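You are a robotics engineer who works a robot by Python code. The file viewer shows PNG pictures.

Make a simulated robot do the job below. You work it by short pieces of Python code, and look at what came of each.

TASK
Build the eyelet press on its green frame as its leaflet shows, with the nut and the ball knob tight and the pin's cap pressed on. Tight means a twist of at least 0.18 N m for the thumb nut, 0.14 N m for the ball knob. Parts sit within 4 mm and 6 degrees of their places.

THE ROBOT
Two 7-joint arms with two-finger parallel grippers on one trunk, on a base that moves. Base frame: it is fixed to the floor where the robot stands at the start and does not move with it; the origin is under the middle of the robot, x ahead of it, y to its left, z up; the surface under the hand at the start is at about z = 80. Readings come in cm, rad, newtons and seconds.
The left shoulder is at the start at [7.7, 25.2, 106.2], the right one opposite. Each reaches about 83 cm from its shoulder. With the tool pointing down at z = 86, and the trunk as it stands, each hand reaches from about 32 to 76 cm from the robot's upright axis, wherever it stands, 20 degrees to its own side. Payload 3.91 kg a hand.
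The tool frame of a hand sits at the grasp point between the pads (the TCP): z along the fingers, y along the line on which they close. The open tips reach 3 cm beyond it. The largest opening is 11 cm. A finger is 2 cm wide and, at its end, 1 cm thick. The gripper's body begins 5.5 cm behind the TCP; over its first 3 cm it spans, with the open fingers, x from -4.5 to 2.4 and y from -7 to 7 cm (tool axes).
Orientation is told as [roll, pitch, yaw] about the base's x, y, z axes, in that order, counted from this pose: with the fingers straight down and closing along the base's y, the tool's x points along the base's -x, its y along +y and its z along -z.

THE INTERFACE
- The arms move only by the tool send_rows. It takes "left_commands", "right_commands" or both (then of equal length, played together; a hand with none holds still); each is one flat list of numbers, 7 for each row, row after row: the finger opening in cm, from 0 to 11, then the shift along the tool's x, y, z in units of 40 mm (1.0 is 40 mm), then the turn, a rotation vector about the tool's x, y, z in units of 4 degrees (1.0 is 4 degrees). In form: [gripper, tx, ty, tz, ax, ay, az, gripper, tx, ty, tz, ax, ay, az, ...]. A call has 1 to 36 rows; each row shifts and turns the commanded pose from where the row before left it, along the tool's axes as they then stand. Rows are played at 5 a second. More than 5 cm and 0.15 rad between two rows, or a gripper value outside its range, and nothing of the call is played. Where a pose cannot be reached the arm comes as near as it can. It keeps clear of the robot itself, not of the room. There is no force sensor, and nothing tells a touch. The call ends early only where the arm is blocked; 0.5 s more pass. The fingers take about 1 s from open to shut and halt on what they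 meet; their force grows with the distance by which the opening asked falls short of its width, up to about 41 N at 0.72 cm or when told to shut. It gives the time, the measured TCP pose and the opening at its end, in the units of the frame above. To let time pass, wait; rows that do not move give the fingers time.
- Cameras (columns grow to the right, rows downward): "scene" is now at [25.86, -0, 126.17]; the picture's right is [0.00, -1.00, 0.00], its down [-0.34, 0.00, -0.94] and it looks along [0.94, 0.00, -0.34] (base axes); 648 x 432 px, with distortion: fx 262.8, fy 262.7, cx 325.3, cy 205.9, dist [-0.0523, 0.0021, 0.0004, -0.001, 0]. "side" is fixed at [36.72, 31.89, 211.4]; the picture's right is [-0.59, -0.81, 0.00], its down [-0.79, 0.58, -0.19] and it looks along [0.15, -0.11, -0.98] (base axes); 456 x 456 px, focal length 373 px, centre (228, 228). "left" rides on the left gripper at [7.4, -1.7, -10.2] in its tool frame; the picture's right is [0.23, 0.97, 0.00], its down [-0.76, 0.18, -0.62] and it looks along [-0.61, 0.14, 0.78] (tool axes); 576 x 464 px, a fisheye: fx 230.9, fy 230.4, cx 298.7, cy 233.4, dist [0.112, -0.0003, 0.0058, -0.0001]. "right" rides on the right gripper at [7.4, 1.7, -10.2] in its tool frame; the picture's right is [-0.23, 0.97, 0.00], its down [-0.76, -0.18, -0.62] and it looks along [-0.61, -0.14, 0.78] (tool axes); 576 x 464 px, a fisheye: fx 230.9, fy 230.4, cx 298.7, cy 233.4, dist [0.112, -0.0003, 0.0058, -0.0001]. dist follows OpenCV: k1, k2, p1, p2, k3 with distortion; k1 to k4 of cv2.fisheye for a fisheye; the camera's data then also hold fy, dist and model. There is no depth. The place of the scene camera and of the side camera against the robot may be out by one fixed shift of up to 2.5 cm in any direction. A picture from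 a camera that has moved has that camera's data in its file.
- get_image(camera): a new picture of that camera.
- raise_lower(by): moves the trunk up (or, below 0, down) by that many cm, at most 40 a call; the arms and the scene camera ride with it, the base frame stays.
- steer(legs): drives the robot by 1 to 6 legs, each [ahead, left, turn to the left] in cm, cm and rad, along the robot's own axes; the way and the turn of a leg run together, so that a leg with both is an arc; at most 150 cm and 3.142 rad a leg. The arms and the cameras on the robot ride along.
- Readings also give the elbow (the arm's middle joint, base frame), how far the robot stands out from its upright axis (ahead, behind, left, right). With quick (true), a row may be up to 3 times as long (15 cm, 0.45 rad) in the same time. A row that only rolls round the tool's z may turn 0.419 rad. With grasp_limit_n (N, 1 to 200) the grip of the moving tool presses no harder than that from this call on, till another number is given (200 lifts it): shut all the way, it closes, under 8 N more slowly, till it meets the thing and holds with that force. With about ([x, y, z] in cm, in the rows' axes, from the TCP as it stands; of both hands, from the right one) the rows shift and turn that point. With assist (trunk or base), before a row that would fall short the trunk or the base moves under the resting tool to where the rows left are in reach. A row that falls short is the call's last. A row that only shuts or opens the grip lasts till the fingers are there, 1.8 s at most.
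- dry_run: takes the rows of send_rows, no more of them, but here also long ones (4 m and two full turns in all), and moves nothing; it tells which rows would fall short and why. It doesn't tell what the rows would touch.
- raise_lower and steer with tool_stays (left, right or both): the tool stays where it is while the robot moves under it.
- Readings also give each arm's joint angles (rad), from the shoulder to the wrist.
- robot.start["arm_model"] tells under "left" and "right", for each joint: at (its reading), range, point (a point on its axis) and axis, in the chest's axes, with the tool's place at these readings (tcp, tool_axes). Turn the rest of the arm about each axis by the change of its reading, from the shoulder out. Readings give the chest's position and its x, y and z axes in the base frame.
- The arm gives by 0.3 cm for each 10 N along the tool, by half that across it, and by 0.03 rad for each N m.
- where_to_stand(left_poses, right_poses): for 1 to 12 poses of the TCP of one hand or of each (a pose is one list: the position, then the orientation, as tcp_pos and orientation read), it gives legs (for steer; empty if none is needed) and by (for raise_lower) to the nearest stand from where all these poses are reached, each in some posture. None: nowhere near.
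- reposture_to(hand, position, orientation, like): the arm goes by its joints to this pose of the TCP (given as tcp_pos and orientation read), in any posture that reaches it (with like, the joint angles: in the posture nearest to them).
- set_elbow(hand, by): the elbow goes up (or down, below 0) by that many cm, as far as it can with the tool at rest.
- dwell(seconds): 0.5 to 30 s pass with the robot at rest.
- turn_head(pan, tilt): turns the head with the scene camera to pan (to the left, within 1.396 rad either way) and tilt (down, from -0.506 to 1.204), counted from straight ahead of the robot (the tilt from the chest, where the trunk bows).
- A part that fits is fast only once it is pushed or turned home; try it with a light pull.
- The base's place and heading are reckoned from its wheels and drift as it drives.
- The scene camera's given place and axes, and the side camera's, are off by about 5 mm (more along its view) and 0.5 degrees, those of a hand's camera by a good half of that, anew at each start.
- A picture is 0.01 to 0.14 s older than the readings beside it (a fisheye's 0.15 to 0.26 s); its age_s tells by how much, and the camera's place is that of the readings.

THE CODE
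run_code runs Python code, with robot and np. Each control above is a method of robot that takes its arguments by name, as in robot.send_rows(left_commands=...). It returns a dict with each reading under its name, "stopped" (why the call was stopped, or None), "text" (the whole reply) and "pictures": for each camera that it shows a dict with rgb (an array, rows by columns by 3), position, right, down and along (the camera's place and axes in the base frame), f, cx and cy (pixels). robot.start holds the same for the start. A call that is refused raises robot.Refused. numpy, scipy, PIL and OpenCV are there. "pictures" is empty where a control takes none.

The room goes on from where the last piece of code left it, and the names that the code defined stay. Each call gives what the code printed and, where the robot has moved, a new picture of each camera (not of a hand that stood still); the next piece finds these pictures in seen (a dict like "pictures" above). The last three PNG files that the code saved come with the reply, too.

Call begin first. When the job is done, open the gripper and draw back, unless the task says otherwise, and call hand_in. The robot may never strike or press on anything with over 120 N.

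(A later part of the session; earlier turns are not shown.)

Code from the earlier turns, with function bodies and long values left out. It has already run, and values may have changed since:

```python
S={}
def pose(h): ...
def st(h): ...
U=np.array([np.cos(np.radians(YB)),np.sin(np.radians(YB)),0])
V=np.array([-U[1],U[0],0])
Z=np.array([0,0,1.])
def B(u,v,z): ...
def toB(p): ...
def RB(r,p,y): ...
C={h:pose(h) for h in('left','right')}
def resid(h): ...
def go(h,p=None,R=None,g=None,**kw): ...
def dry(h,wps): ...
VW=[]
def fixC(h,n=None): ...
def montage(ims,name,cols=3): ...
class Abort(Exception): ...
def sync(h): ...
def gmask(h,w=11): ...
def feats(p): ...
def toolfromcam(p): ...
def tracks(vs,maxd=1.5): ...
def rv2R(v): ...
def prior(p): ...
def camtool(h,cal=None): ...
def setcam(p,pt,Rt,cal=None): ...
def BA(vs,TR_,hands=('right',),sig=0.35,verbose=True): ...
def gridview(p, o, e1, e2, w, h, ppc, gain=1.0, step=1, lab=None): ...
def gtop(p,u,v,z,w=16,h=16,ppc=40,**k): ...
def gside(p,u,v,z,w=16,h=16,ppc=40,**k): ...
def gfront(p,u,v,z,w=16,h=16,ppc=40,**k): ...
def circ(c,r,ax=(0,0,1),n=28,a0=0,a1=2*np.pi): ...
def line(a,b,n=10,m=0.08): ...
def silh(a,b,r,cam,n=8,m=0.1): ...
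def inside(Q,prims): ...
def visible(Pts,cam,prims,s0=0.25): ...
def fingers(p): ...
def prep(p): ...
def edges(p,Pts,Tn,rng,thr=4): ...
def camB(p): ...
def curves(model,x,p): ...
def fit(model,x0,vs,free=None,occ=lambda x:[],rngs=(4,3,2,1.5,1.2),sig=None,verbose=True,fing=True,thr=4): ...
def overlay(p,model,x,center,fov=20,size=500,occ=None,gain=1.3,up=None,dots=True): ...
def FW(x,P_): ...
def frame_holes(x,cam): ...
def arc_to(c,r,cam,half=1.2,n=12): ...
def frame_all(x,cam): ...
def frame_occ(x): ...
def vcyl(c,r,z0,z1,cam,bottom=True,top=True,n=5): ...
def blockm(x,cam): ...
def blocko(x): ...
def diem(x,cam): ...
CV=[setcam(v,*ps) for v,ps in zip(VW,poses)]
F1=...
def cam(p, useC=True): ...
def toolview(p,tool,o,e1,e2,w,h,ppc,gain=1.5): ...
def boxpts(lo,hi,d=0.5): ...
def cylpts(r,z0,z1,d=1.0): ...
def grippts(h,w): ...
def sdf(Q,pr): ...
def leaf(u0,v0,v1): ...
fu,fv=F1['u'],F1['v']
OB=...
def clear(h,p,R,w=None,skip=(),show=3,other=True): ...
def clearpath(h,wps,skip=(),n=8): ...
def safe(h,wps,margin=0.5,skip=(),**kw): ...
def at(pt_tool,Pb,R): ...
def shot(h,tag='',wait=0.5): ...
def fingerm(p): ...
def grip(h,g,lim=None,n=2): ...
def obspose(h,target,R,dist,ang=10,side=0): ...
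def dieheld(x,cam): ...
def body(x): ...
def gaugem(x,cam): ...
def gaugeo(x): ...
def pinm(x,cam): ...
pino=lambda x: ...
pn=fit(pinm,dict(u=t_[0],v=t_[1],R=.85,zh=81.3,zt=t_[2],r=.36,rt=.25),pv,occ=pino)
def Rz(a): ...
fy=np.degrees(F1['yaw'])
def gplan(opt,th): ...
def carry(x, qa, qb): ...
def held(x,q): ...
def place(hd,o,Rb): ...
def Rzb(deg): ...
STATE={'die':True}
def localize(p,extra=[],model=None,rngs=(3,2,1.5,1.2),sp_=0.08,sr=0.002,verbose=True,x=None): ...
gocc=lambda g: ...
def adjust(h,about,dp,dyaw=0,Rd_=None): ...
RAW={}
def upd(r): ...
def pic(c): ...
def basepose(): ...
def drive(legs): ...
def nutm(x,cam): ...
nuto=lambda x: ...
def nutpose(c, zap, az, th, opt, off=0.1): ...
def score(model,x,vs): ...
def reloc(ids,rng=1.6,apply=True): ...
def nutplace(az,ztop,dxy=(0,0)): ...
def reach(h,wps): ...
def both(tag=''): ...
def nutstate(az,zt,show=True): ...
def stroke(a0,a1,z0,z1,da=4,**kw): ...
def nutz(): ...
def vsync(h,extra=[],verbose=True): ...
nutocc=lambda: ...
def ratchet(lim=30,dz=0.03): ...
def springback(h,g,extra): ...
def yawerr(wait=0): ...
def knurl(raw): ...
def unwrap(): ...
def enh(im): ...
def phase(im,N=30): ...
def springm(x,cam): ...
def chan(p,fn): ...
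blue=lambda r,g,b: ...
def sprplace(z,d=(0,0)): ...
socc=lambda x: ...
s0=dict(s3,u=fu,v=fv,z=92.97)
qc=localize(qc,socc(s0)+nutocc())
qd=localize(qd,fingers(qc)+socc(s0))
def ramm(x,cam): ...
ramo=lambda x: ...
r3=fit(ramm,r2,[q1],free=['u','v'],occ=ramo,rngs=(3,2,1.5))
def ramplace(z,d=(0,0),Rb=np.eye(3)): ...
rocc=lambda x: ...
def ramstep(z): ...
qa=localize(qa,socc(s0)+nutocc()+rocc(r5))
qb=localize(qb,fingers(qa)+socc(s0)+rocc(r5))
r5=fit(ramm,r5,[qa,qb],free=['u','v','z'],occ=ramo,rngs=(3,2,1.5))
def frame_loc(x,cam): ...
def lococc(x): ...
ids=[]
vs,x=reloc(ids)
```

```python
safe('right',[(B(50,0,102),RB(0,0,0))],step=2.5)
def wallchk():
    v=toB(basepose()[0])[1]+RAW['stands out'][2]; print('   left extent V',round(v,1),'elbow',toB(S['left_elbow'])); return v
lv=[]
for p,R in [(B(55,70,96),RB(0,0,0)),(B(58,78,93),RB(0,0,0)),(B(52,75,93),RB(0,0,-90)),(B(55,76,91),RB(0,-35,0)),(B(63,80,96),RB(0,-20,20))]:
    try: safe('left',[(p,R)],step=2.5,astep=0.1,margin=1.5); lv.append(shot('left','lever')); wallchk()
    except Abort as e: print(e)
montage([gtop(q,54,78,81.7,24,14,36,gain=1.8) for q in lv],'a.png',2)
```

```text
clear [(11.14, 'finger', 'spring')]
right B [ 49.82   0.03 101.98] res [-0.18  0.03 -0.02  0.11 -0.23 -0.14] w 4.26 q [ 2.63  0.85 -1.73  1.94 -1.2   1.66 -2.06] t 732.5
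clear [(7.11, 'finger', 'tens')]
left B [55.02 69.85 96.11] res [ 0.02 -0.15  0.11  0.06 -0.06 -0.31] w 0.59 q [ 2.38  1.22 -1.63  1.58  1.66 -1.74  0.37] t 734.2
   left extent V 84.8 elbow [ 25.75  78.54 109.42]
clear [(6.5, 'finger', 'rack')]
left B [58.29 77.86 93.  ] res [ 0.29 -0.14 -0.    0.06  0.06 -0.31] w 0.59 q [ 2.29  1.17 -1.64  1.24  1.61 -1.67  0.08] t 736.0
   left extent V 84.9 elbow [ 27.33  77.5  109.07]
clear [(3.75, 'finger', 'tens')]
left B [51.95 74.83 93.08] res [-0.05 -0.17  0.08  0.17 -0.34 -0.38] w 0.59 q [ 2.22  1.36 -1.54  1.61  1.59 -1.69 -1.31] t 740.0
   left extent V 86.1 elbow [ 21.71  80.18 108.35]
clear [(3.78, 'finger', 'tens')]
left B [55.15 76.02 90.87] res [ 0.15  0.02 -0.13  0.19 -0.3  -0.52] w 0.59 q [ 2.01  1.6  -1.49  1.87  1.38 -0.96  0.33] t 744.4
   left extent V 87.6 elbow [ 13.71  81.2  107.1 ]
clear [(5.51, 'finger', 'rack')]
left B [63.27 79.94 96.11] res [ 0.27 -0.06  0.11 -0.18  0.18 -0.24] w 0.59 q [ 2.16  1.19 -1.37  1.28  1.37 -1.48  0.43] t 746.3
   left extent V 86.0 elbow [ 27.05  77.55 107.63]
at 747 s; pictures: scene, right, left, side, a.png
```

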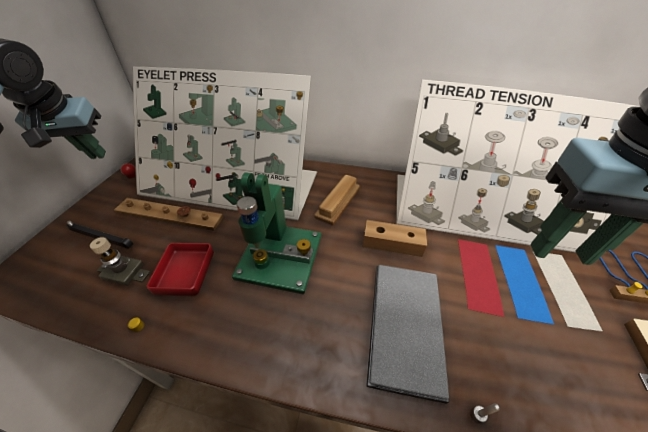

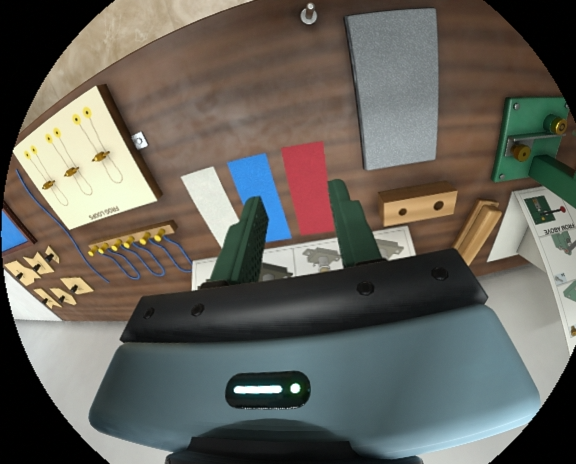

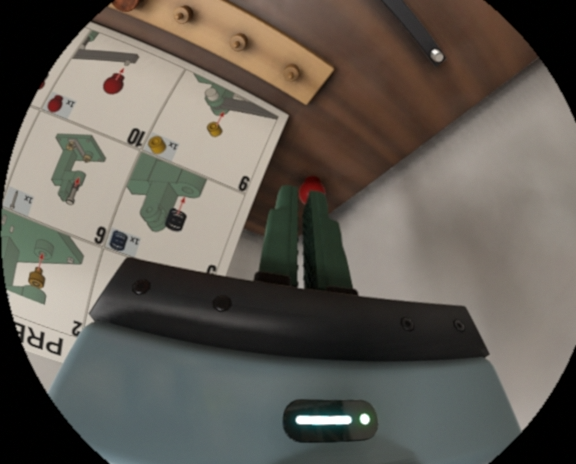

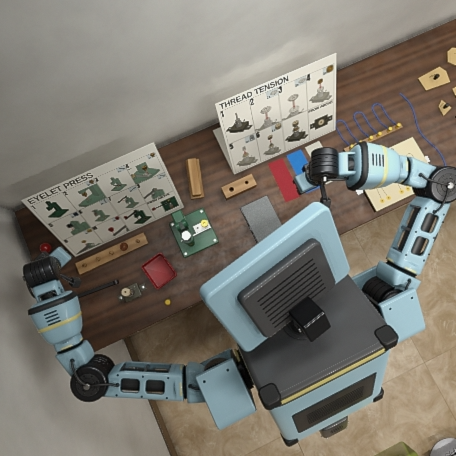

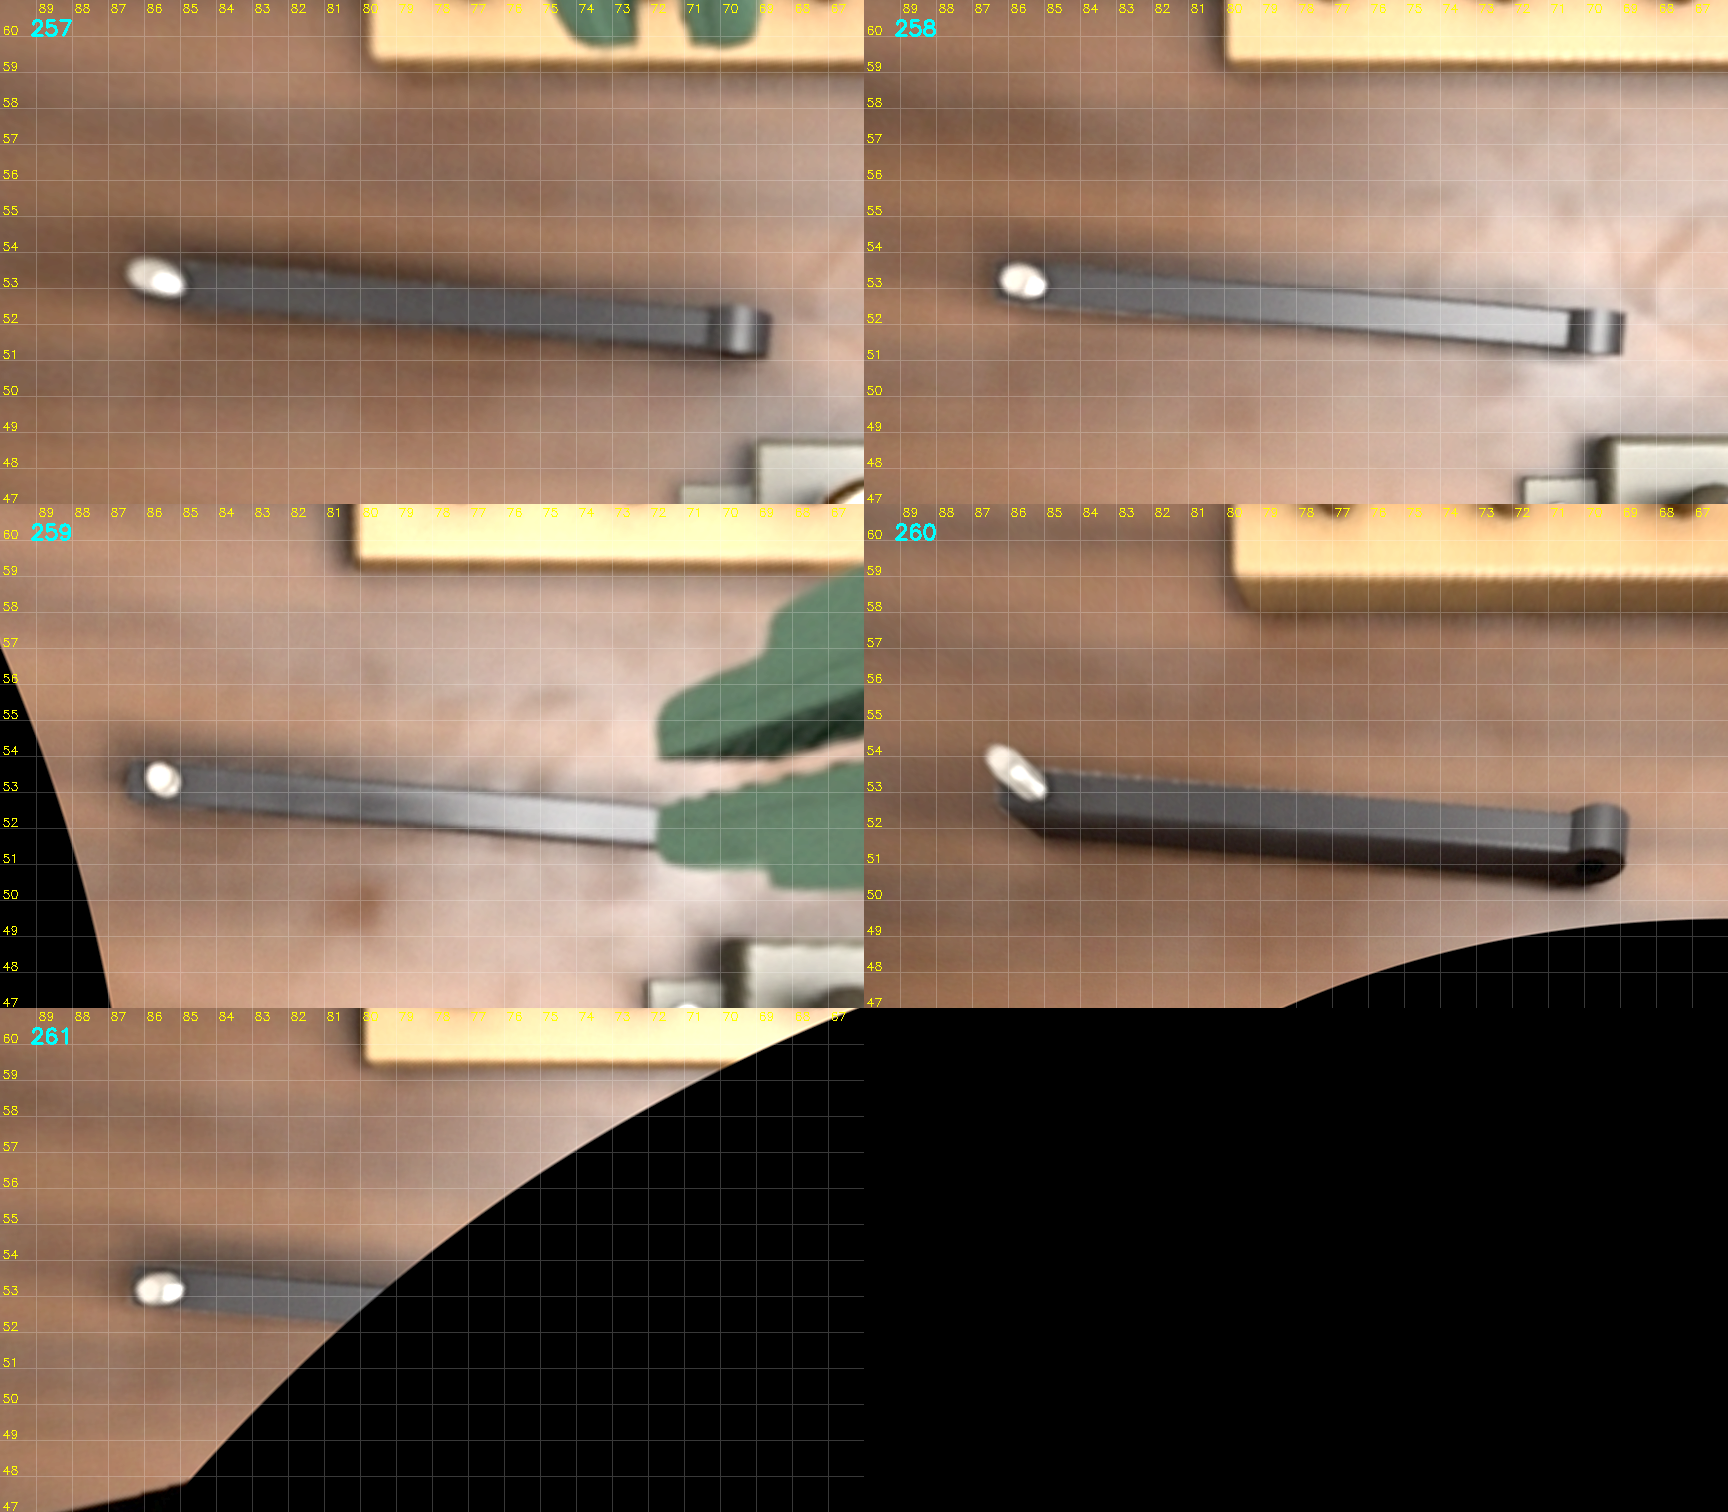

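```python
def leverm(x,cam):
    w,Rm=body(x); cl=Rm.T@(cam-w(0,0,0)); sd=1 if cl[1]>0 else -1; ay=Rm[:,1]; hw=x['hw']; cs=[]
    cs+=[line(w(-1.2,s_*hw,x['ht']),w(-x['Ls']+1,s_*hw,x['ht']),24,.02) for s_ in(1,-1)]
    cs.append(line(w(-1.2,sd*hw,-x['hb']),w(-x['L'],sd*hw,-x['hb']),24,.02))
    for s_ in(1,-1):
        t=np.linspace(-0.2,2.0,9); cs.append((np.array([w(x['re']*np.cos(a),s_*x['we'],x['re']*np.sin(a)) for a in t]),np.array([Rm@[-np.sin(a),0,np.cos(a)] for a in t])))
    cs.append(circ(w(0,sd*x['we'],0),x['rh'],ay,14))
    cs.append(silh(w(-x['Ls'],0,x['ht']),w(-x['Ls'],0,x['ht']+x['hs']),x['rs'],cam,4,.2))
    return cs
def levero(x):
    w,Rm=body(x); return [('obox',w(-x['L']/2-.4,0,(x['ht']-x['hb'])/2),Rm,(x['L']/2-.4,x['hw']-.05,(x['ht']+x['hb'])/2-.05)),('cyl',w(0,-x['we']+.05,0),w(0,x['we']-.05,0),x['re']-.05)]
l0=dict(u=51.8,v=69.8,z=80.98,yaw=np.radians(-95),ry=0.0,hw=.53,ht=.7,hb=.7,L=16.6,Ls=15.5,re=.95,we=.57,rh=.4,hs=1.1,rs=.4)
l1=fit(leverm,l0,lv,free='u v z yaw ry hw ht hb Ls re we rs'.split(),occ=levero,thr=2.5,sig=dict(z=.1,ht=.1,hb=.1,ry=.02)); print(np.degrees(l1['yaw']))
montage([overlay(q,leverm,l1,body(l1)[0](c_,0,0),f,600,levero,gain=2.2) for q,c_,f in((lv[0],-2,30),(lv[3],-2,30),(lv[1],-2,30),(lv[3],-13,30),(lv[2],-13,30),(lv[1],-13,30))],'a.png',3)
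for yw in(0,-45,-90):
    Rk=RB(0,0,yw); pk=B(pn['u'],pn['v'],83.2+3)
    print(yw); dry('left',[(B(48,60,104),RB(0,0,0)),(B(42,30,104),Rk),(pk+8*Z,Rk),(pk,Rk)])
```

```text
u=51.854(0.010) v=69.597(0.015) z=81.101(0.025) yaw=-1.657(0.001) ry=-0.008(0.003) hw=0.528(0.004) ht=0.514(0.030) hb=0.961(0.033) Ls=15.847(0.026) re=0.934(0.019) we=0.608(0.009) rs=0.418(0.009) | n 450 med 0.32
-94.95101696046271
0
left hand would fall short: row 10, 11 (row 10: the arm would meet the robot's body; short by 4.4 cm and 0.0 rad; the last pose is in reach with the trunk moved by 5.0 cm; with assist the robot looks for a place from which the rows are in reach)
-45
left hand would fall short: row 10, 11 (row 10: the arm would meet the robot's body; short by 4.2 cm and 0.0 rad; the last pose is in reach with the trunk moved by 5.0 cm; with assist the robot looks for a place from which the rows are in reach)
-90
left hand would fall short: row 12, 13 (row 12: the arm would meet the robot's body; short by 3.6 cm and 0.0 rad; the last pose is in reach with the trunk moved by 5.0 cm; with assist the robot looks for a place from which the rows are in reach)
at 747 s; pictures: scene, side, a.png
```

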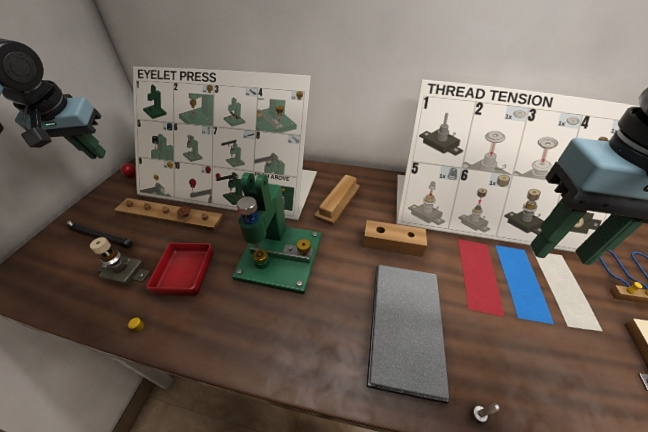

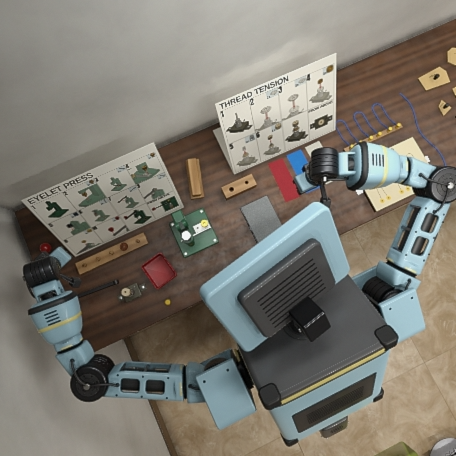

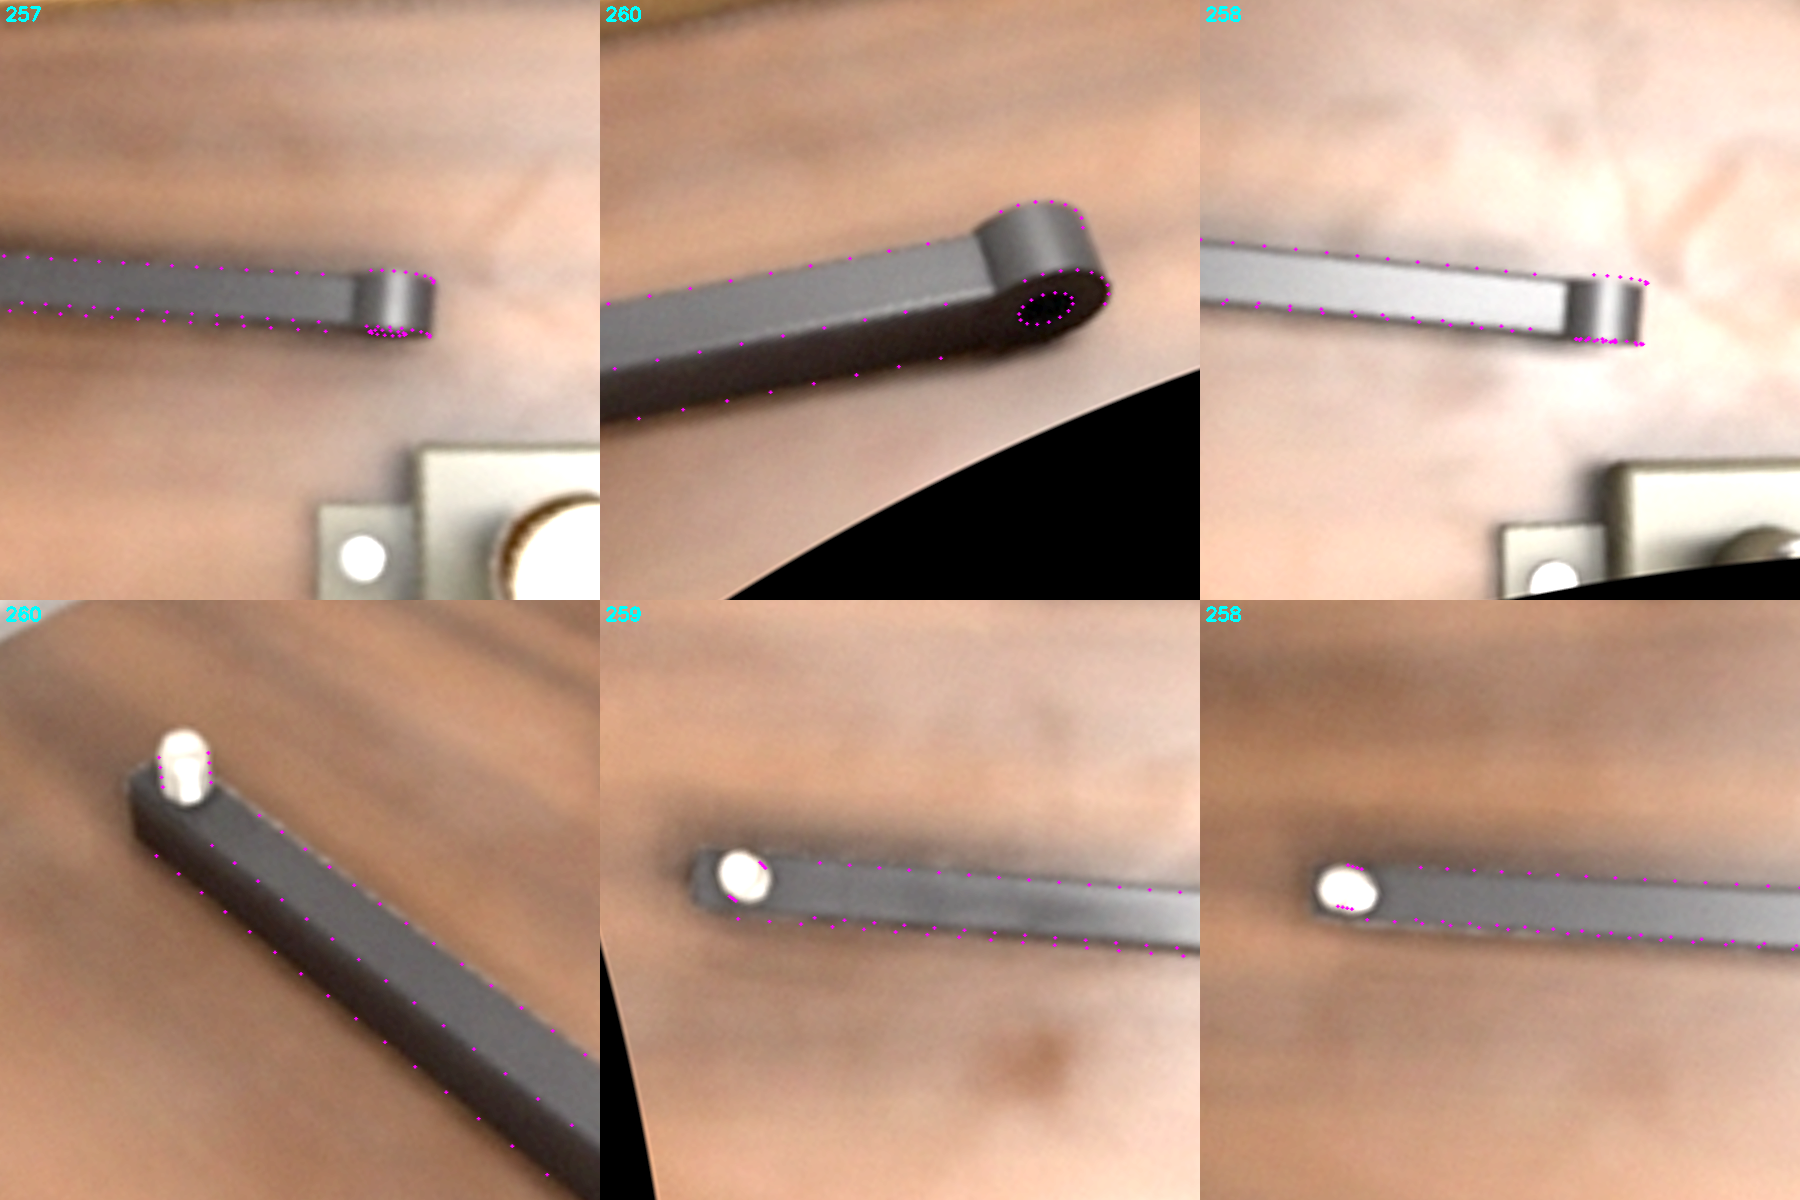

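```python
safe('left',[(B(54,66,102),RB(0,0,0)),(B(46,52,104),RB(0,0,-45))],step=2.5,astep=0.1)
safe('right',[(B(52,-14,100),RB(0,0,0))],step=2.5)
def trunk(by):
    z0={h:pose(h)[0] for h in C}; r=upd(robot.raise_lower(by=by)); upd(robot.dwell(seconds=0.5))
    for h in C: print(h,toB(pose(h)[0]-z0[h]),resid(h)); sync(h)
    print(RAW['trunk travel left (down, up)'],RAW['chest position'])
trunk(6)
for R_ in(RB(0,0,-45),RB(0,0,-90),RB(0,-20,-90)):
    pk=at((0,0,1.8),(pn['u'],pn['v'],84.4),R_)
    dry('left',[(B(42,30,106),R_),(pk+8*Z,R_),(pk,R_)])
```

```text
clear [(8.81, 'finger', 'leafL'), (11.91, 'finger', 'spring')]
left B [ 45.93  51.97 103.84] res [-0.07 -0.03 -0.16  0.32 -0.16 -0.35] w 0.59 q [ 2.36  1.07 -1.32  2.07  1.89 -1.91  0.28] t 750.4
clear [(16.41, 'finger', 'frog')]
right B [ 51.74 -14.04 100.15] res [-0.26 -0.04  0.15  0.17 -0.11 -0.08] w 4.26 q [ 2.55  1.13 -1.72  1.83 -1.34  1.74 -2.44] t 752.2
left [ 0.07 -0.1   6.01] [ 0.02 -0.12  5.86  0.04 -0.04 -0.17]
right [-0.03 -0.12  5.79] [-0.29 -0.16  5.94  0.17 -0.23  0.03]
[-38.7, 12.8] [13.04, 20.6, 113.39]
left hand would fall short: row 6, 7 (row 6: the arm would meet the robot's body; short by 1.2 cm and 0.0 rad; another posture of the arm reaches the last pose; with assist the robot looks for a place from which the rows are in reach)
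left hand would fall short: row 6, 7 (row 6: the arm would meet the robot's body; short by 1.2 cm and 0.0 rad; another posture of the arm reaches the last pose; with assist the robot looks for a place from which the rows are in reach)
every row is in reach
at 754 s; pictures: scene, right, left, side
```

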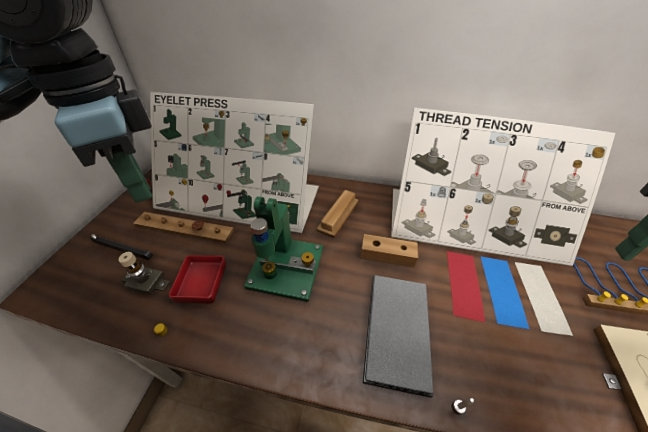

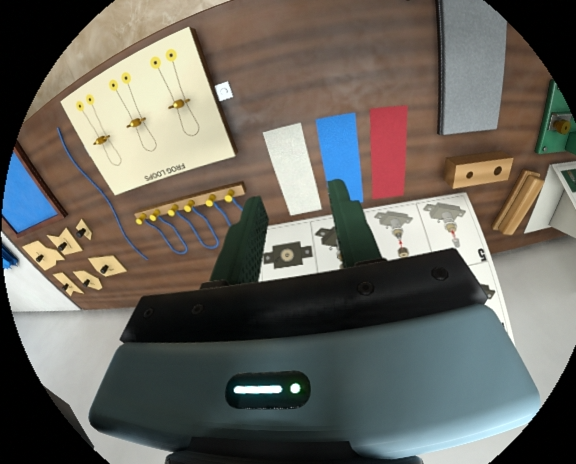

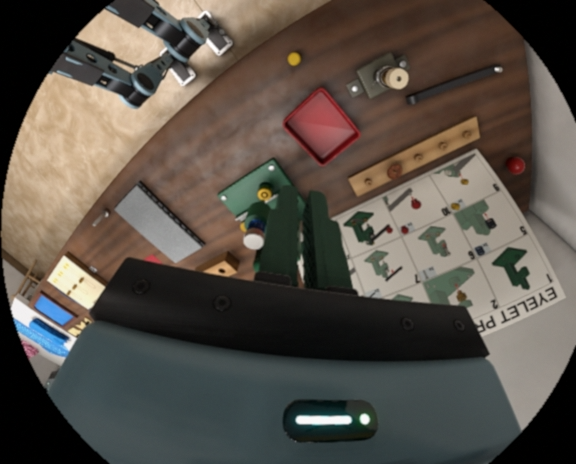

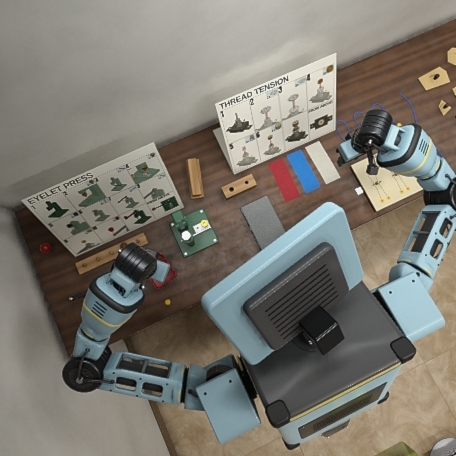

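```python
Rk=RB(0,-20,-90); pk=at((0,0,1.9),(pn['u'],pn['v'],84.4),Rk)
safe('left',[(B(42,30,106),Rk,2.4),(pk+9*Z+2*U,Rk)],step=2.5,astep=0.1); qa=shot('left')
safe('left',[(pk+4.5*Z,Rk)],step=1.2); qb=shot('left'); fixC('left')
qa,qb=cam(VW[qa['id']],False),cam(VW[qb['id']],False)
pn2=fit(pinm,pn,[qa,qb],free=['u','v'],occ=pino,rngs=(5,3,2,1.5))
montage([overlay(q_,lambda x,c:pinm(pn2,c)+fingerm(q_),pn2,(pn['u'],pn['v'],84),32,700) for q_ in(qa,qb)],'a.png',2)
```

```text
clear [(9.89, 'finger', 'spring'), (6.02, 'finger', 'pin')]
left B [38.31  5.36 95.2 ] res [-0.15  0.24  0.01  0.23  0.16  0.02] w 2.38 q [ 1.97 -0.09 -1.47  1.75  1.41 -1.36  0.27] t 758.8
clear [(1.55, 'finger', 'pin')]
left B [36.2   5.32 90.63] res [-0.26  0.21 -0.06  0.23  0.05  0.06] w 2.38 q [ 1.91 -0.09 -1.56  1.8   1.32 -1.29  0.34] t 760.6
fix left [-0.2   0.23 -0.02  0.23  0.11  0.04] 2
u=36.487(0.006) v=4.482(0.009) | n 161 med 0.34
at 761 s; pictures: scene, left, side, a.png
```

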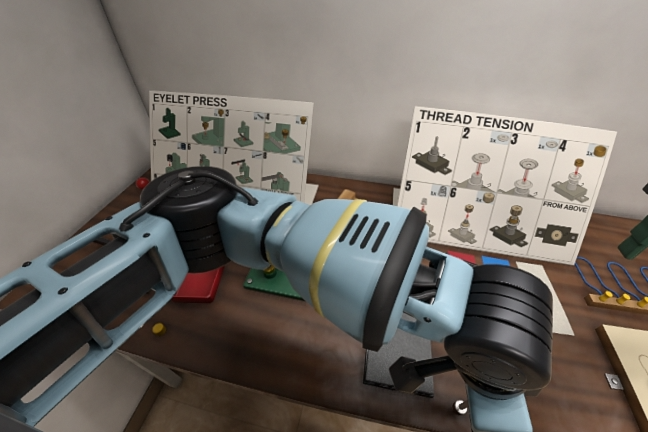

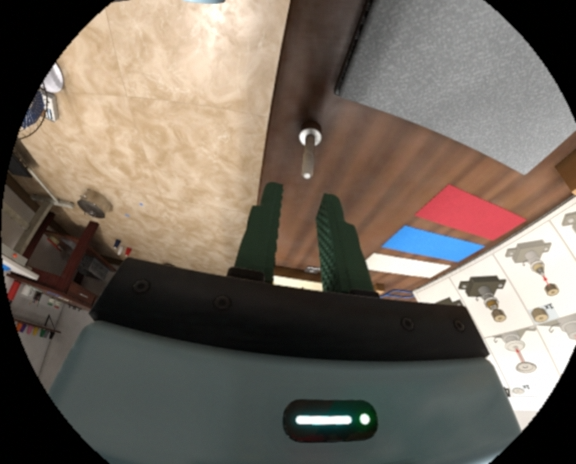

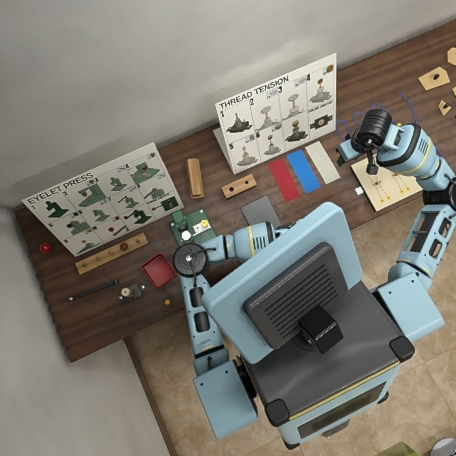

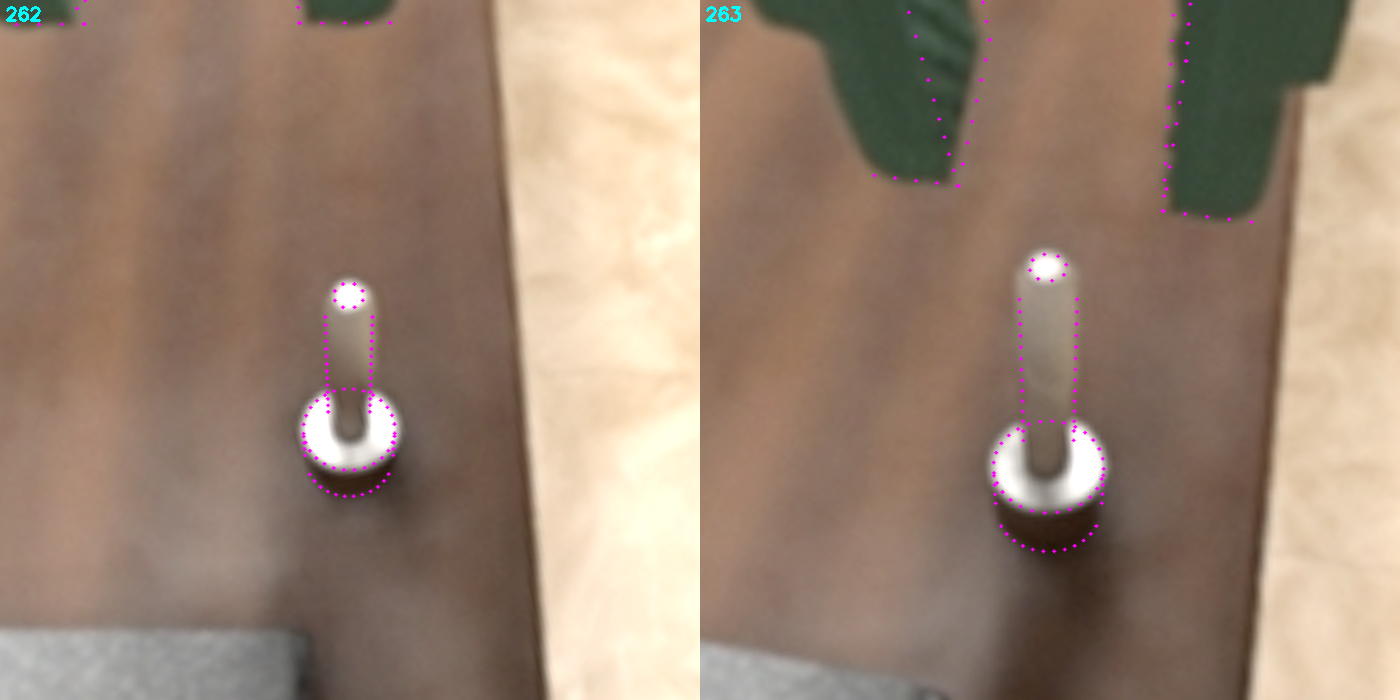

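```python
def elbowclear(h):
    e=toB(S[h+'_elbow'])[None]; return sorted((round(float(sdf(e,pr)[0])-7.5,1),n) for n,pr in OB.items())[:2]
print(toB(S['left_elbow']),elbowclear('left'))
pk=at((0,0,1.9),(pn2['u'],pn2['v'],84.4),Rk)
go('left',pk+2*Z,Rk,step=0.7); print(elbowclear('left'))
assert elbowclear('left')[0][0]>3
go('left',pk,Rk,step=0.7)
q0=shot('left'); pn3=fit(pinm,pn2,[q0],free=['u','v'],occ=pino,rngs=(3,2,1.5)); print(toB(q0['tool'][0]-pk))
if np.hypot(pn3['u']-pn2['u'],pn3['v']-pn2['v'])>0.3: raise Abort('moved')
grip('left',0,20)
q1=shot('left')
def pin6(x,cam):   # origin: outer face of the head, z along the shank
    w,Rm=body(x); n=Rm[:,2]; cl=Rm.T@(cam-w(0,0,0))
    return [circ(w(0,0,x['hh'] if cl[2]>0.6 else 0),x['R'],n,24),silh(w(0,0,0),w(0,0,x['hh']),x['R'],cam,4,.2),silh(w(0,0,x['hh']+.2),w(0,0,x['L']-.3),x['r'],cam,16,.03)]
def pin6o(x):
    w,_=body(x); return [('cyl',w(0,0,x['hh']),w(0,0,x['L']),x['r']-.04),('cyl',w(0,0,.04),w(0,0,x['hh']-.04),x['R']-.05)]
p6=fit(pin6,dict(u=pn3['u'],v=pn3['v'],z=80,yaw=0,R=.88,hh=1.16,L=5.7,r=.38),[q1],free=['u','v'],occ=pin6o,rngs=(3,2,1.5)); hpL=held(p6,q1); qp=q1; print(hpL)
go('left',pk+5*Z,step=1); del OB['pin']
q2=shot('left')
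montage([overlay(q_,pin6,g_,body(g_)[0](0,0,2),30,600) for q_,g_ in((q1,p6),(q2,carry(p6,q1,q2)))],'a.png',2)
```

```text
[ 43.56  41.93 107.33] [(6.0, 'spring'), (7.5, 'forktop')]
left B [36.34  5.02 88.26] res [-0.15 -0.11  0.07 -0.28 -0.38 -0.41] w 2.38 q [ 1.87 -0.09 -1.61  1.78  1.27 -1.26  0.32] t 762.4
[(5.2, 'spring'), (7.2, 'forktop')]
left B [36.46  4.95 86.13] res [-0.03 -0.18 -0.06 -0.05 -0.11 -0.28] w 2.38 q [ 1.84 -0.09 -1.64  1.76  1.24 -1.24  0.31] t 763.5
u=36.468(0.006) v=4.531(0.011) | n 77 med 0.27
[-0.02 -0.09  0.02]
left grip 0.64 res [-0.03 -0.17 -0.08 -0.05 -0.11 -0.28]
u=36.477(0.008) v=4.498(0.013) | n 38 med 0.17
(array([1.62, 0.  , 6.02]), array([[ 0.  ,  0.94, -0.34],
       [ 1.  , -0.  ,  0.  ],
       [ 0.  , -0.34, -0.94]]))
left B [36.56  5.03 91.14] res [ 0.07 -0.11 -0.05 -0.05 -0.11 -0.28] w 0.64 q [ 1.91 -0.09 -1.56  1.79  1.32 -1.3   0.33] t 767.2
at 768 s; pictures: scene, left, side, a.png
```

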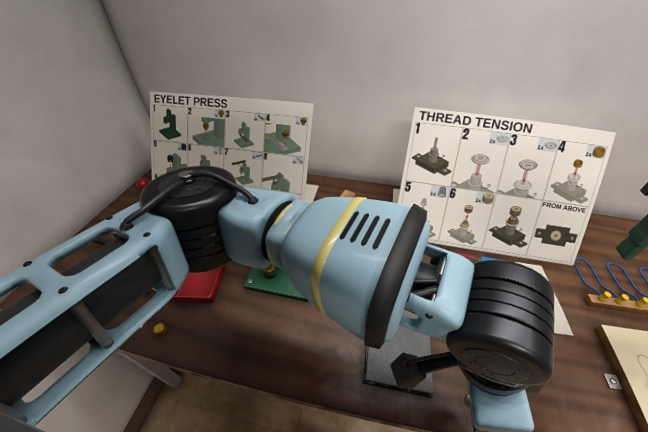

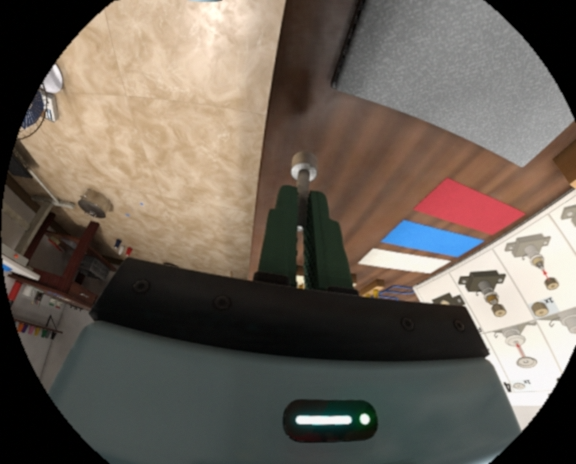

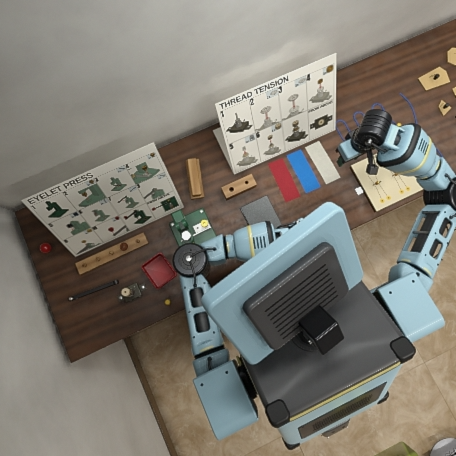

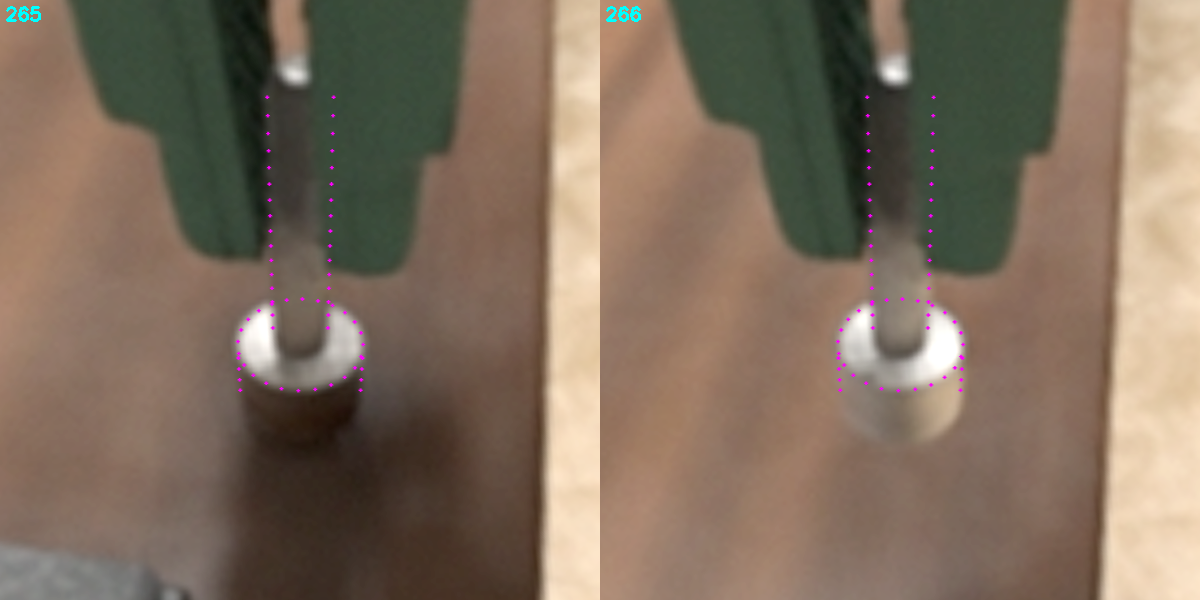

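```python
Rh=Rz(20)@RB(-90,0,0); ph=B(46,22,104)-Rh@hpL[0]; print(toB(ph),toB(Rh@hpL[1][:,2]))
safe('left',[(pk+14*Z+4*U+8*V,Rk),(B(43,26,103),RB(0,-40,-70)),(ph,Rh)],step=2,astep=0.08); print(elbowclear('left'))
piv=FW(F1,(F1['pu'],0,F1['pz'])); print(piv)
for nm,RR in(('top',RB(0,90,-90+fy)),('front',RB(90,0,fy))):
    print(nm); dry('right',[(B(50,0,104),RB(0,0,-45) if nm=='top' else RB(30,0,0)),(B(46,12,104),RR),(B(46,20,104),RR),(B(50,12,104),RR),(B(56.7,24,97.6),RR),(B(56.7,35.5,97.6),RR)])
```

```text
[ 45.46  28.21 104.  ] [ 0.  1. -0.]
clear [(8.11, 'finger', 'mat'), (12.44, 'body', 'spring'), (7.0, 'body', 'spring')]
left B [ 45.34  28.06 104.07] res [-0.12 -0.15  0.07 -0.16  0.25  0.03] w 0.64 q [ 1.14  0.91 -0.85  2.38  1.18 -0.31  1.55] t 775.3
[(9.8, 'table'), (12.4, 'tens')]
[56.75 40.27 97.61]
top
every row is in reach
front
every row is in reach
at 775 s; pictures: scene, left, side
```

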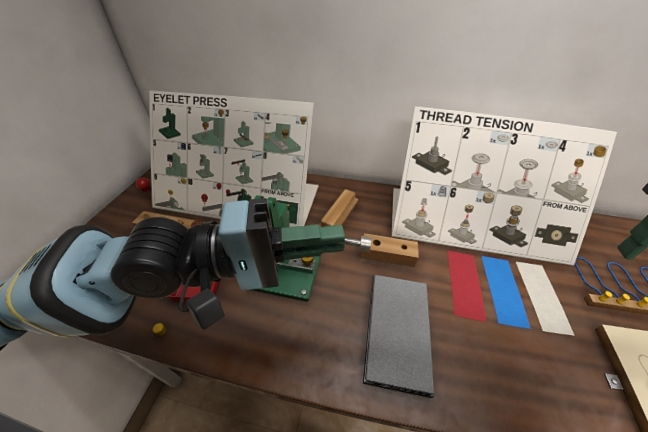

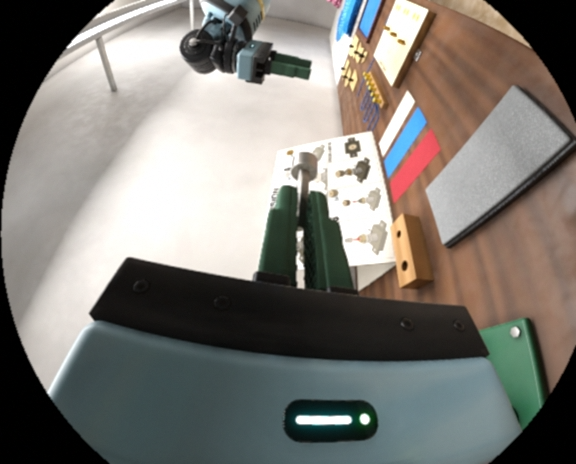

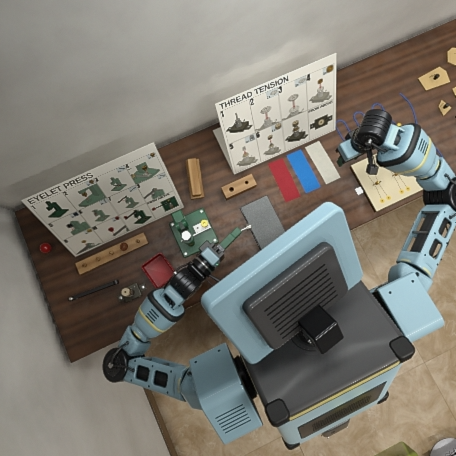

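```python
RR=RB(0,90,-90)
safe('right',[(B(50,0,104),RB(0,0,-45),3.0),(B(46,10,104),RR),(B(46,16,104),RR)],step=2,astep=0.08); print(elbowclear('right'))
qa,qb=both(); px=carry(p6,qp,qb)
def pdesc(x): w,Rm=body(x); print('pin at',w(0,0,0),'axis',Rm[:,2])
pdesc(px)
px2=fit(pin6,px,[qa,qb],free=['u','v','z'],occ=lambda x:pin6o(x)+fingers(qb)+fingers(qa),rngs=(4,3,2,1.5)); pdesc(px2); print('right tool',toB(qa['tool'][0]),toB(qa['tool'][1][:,2]))
montage([overlay(q_,lambda x,c:pin6(px2,c)+fingerm(qa),px2,body(px2)[0](0,0,0),30,700) for q_ in(qa,qb)],'a.png',2)
```

```text
clear [(17.36, 'cam', 'o_f-1'), (12.09, 'finger', 'o_f-1'), (6.14, 'finger', 'o_f-1')]
right B [ 46.33  16.17 104.11] res [ 0.33  0.17  0.11 -0.42 -0.16 -0.21] w 3.04 q [ 1.45  0.95 -1.1   2.12 -0.57  0.53 -1.28] t 782.8
[(12.2, 'frog'), (13.9, 'table')]
pin at [ 46.02  21.95 104.02] axis [ 0.  1. -0.]
u=46.013(0.011) v=21.939(0.025) z=103.994(0.009) | n 70 med 0.34
pin at [ 46.01  21.94 103.99] axis [ 0.  1. -0.]
right tool [ 46.15  16.09 104.05] [ 0.  1. -0.]
at 783 s; pictures: scene, right, side, a.png
```

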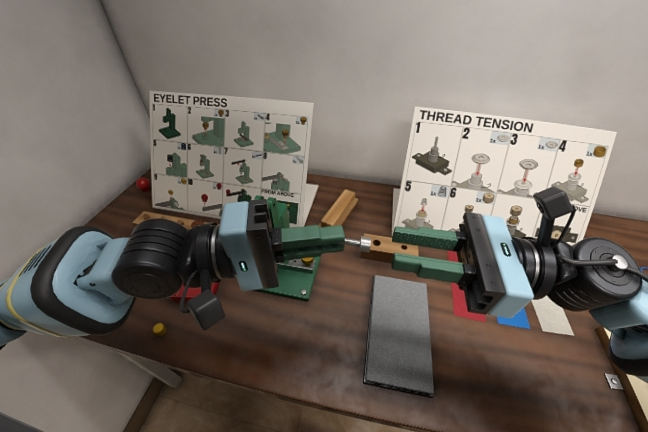

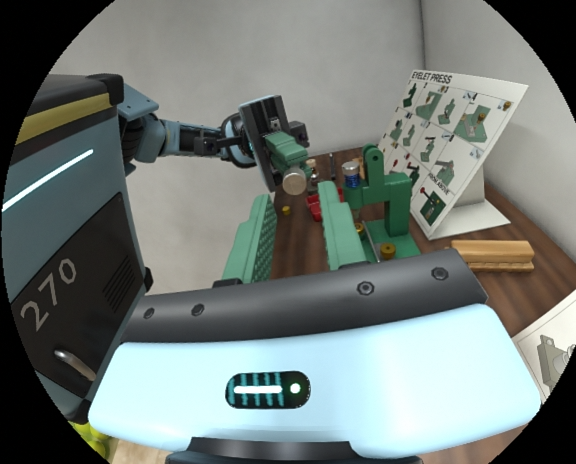

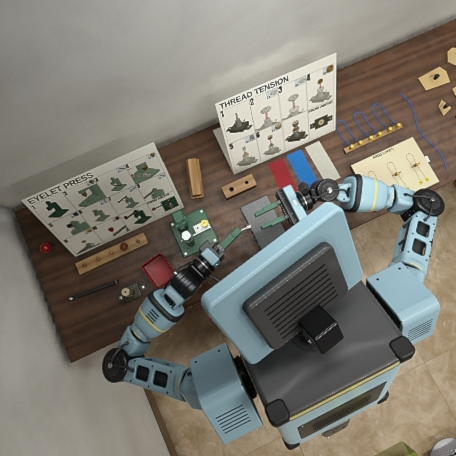

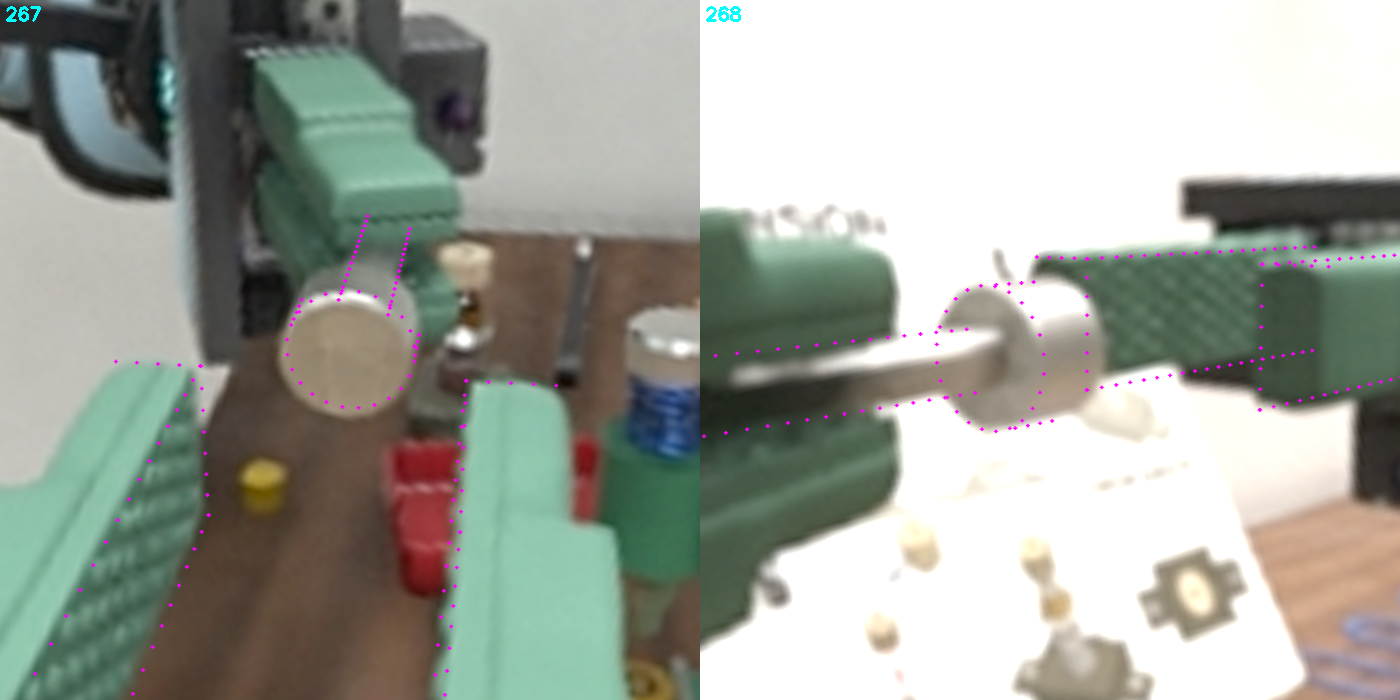

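```python
fixC('right')
go('right',B(45.96,19.97,103.97),RR,2.8,step=0.8)
qa,qb=both(); px=carry(p6,qp,qb)
px2=fit(pin6,px,[qa,qb],free=['u','v','z'],occ=lambda x:pin6o(x)+fingers(qb)+fingers(qa),rngs=(4,3,2,1.5)); pdesc(px2)
rel=qa['tool'][1].T@(B(*body(px2)[0](0,0,0))-qa['tool'][0]); print('head face in right tool',rel)
if abs(rel[0])>0.3 or abs(rel[1])>0.25 or abs(rel[2]-2)>0.3: raise Abort('check')
if abs(rel[1])>0.06: go('right',C['right'][0]+RR@[0,rel[1],0])
grip('right',0,30); grip('left',2.0)
go('left',C['left'][0]-2*Rh[:,2]+2*V,step=0.8); go('left',C['left'][0]+3*V,step=1)
qc,qd=both()
px3=fit(pin6,dict(carry(px2,qa,qc)),[qc,qd],free=['u','v','z','rx','yaw','ry'],sig=dict(rx=.03,ry=.03,yaw=.03),occ=lambda x:pin6o(x)+fingers(qc)+fingers(qd),rngs=(3,2,1.5)); pdesc(px3)
hp=held(px3,qc); print(hp[0],hp[1][:,2])
montage([overlay(q_,lambda x,c:pin6(px3,c),px3,body(px3)[0](0,0,3),30,700) for q_ in(qc,qd)],'a.png',2)
```

```text
fix right [ 0.33  0.17  0.11 -0.42 -0.16 -0.21] 1
right B [ 45.74  19.85 103.81] res [-0.22 -0.12 -0.16  0.23  0.24  0.01] w 2.83 q [ 1.49  0.86 -1.17  2.12 -0.64  0.44 -1.23] t 784.8
u=46.114(0.012) v=21.980(0.019) z=103.990(0.009) | n 78 med 0.36
pin at [ 46.11  21.98 103.99] axis [ 0.  1. -0.]
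head face in right tool [0.11 0.25 2.06]
Traceback (most recent call last):
  File "code95", line 7, in <module>
    if abs(rel[0])>0.3 or abs(rel[1])>0.25 or abs(rel[2]-2)>0.3: raise Abort('check')
                                                                 ^^^^^^^^^^^^^^^^^^^^
Abort: check
at 785 s; pictures: scene, right, side
```

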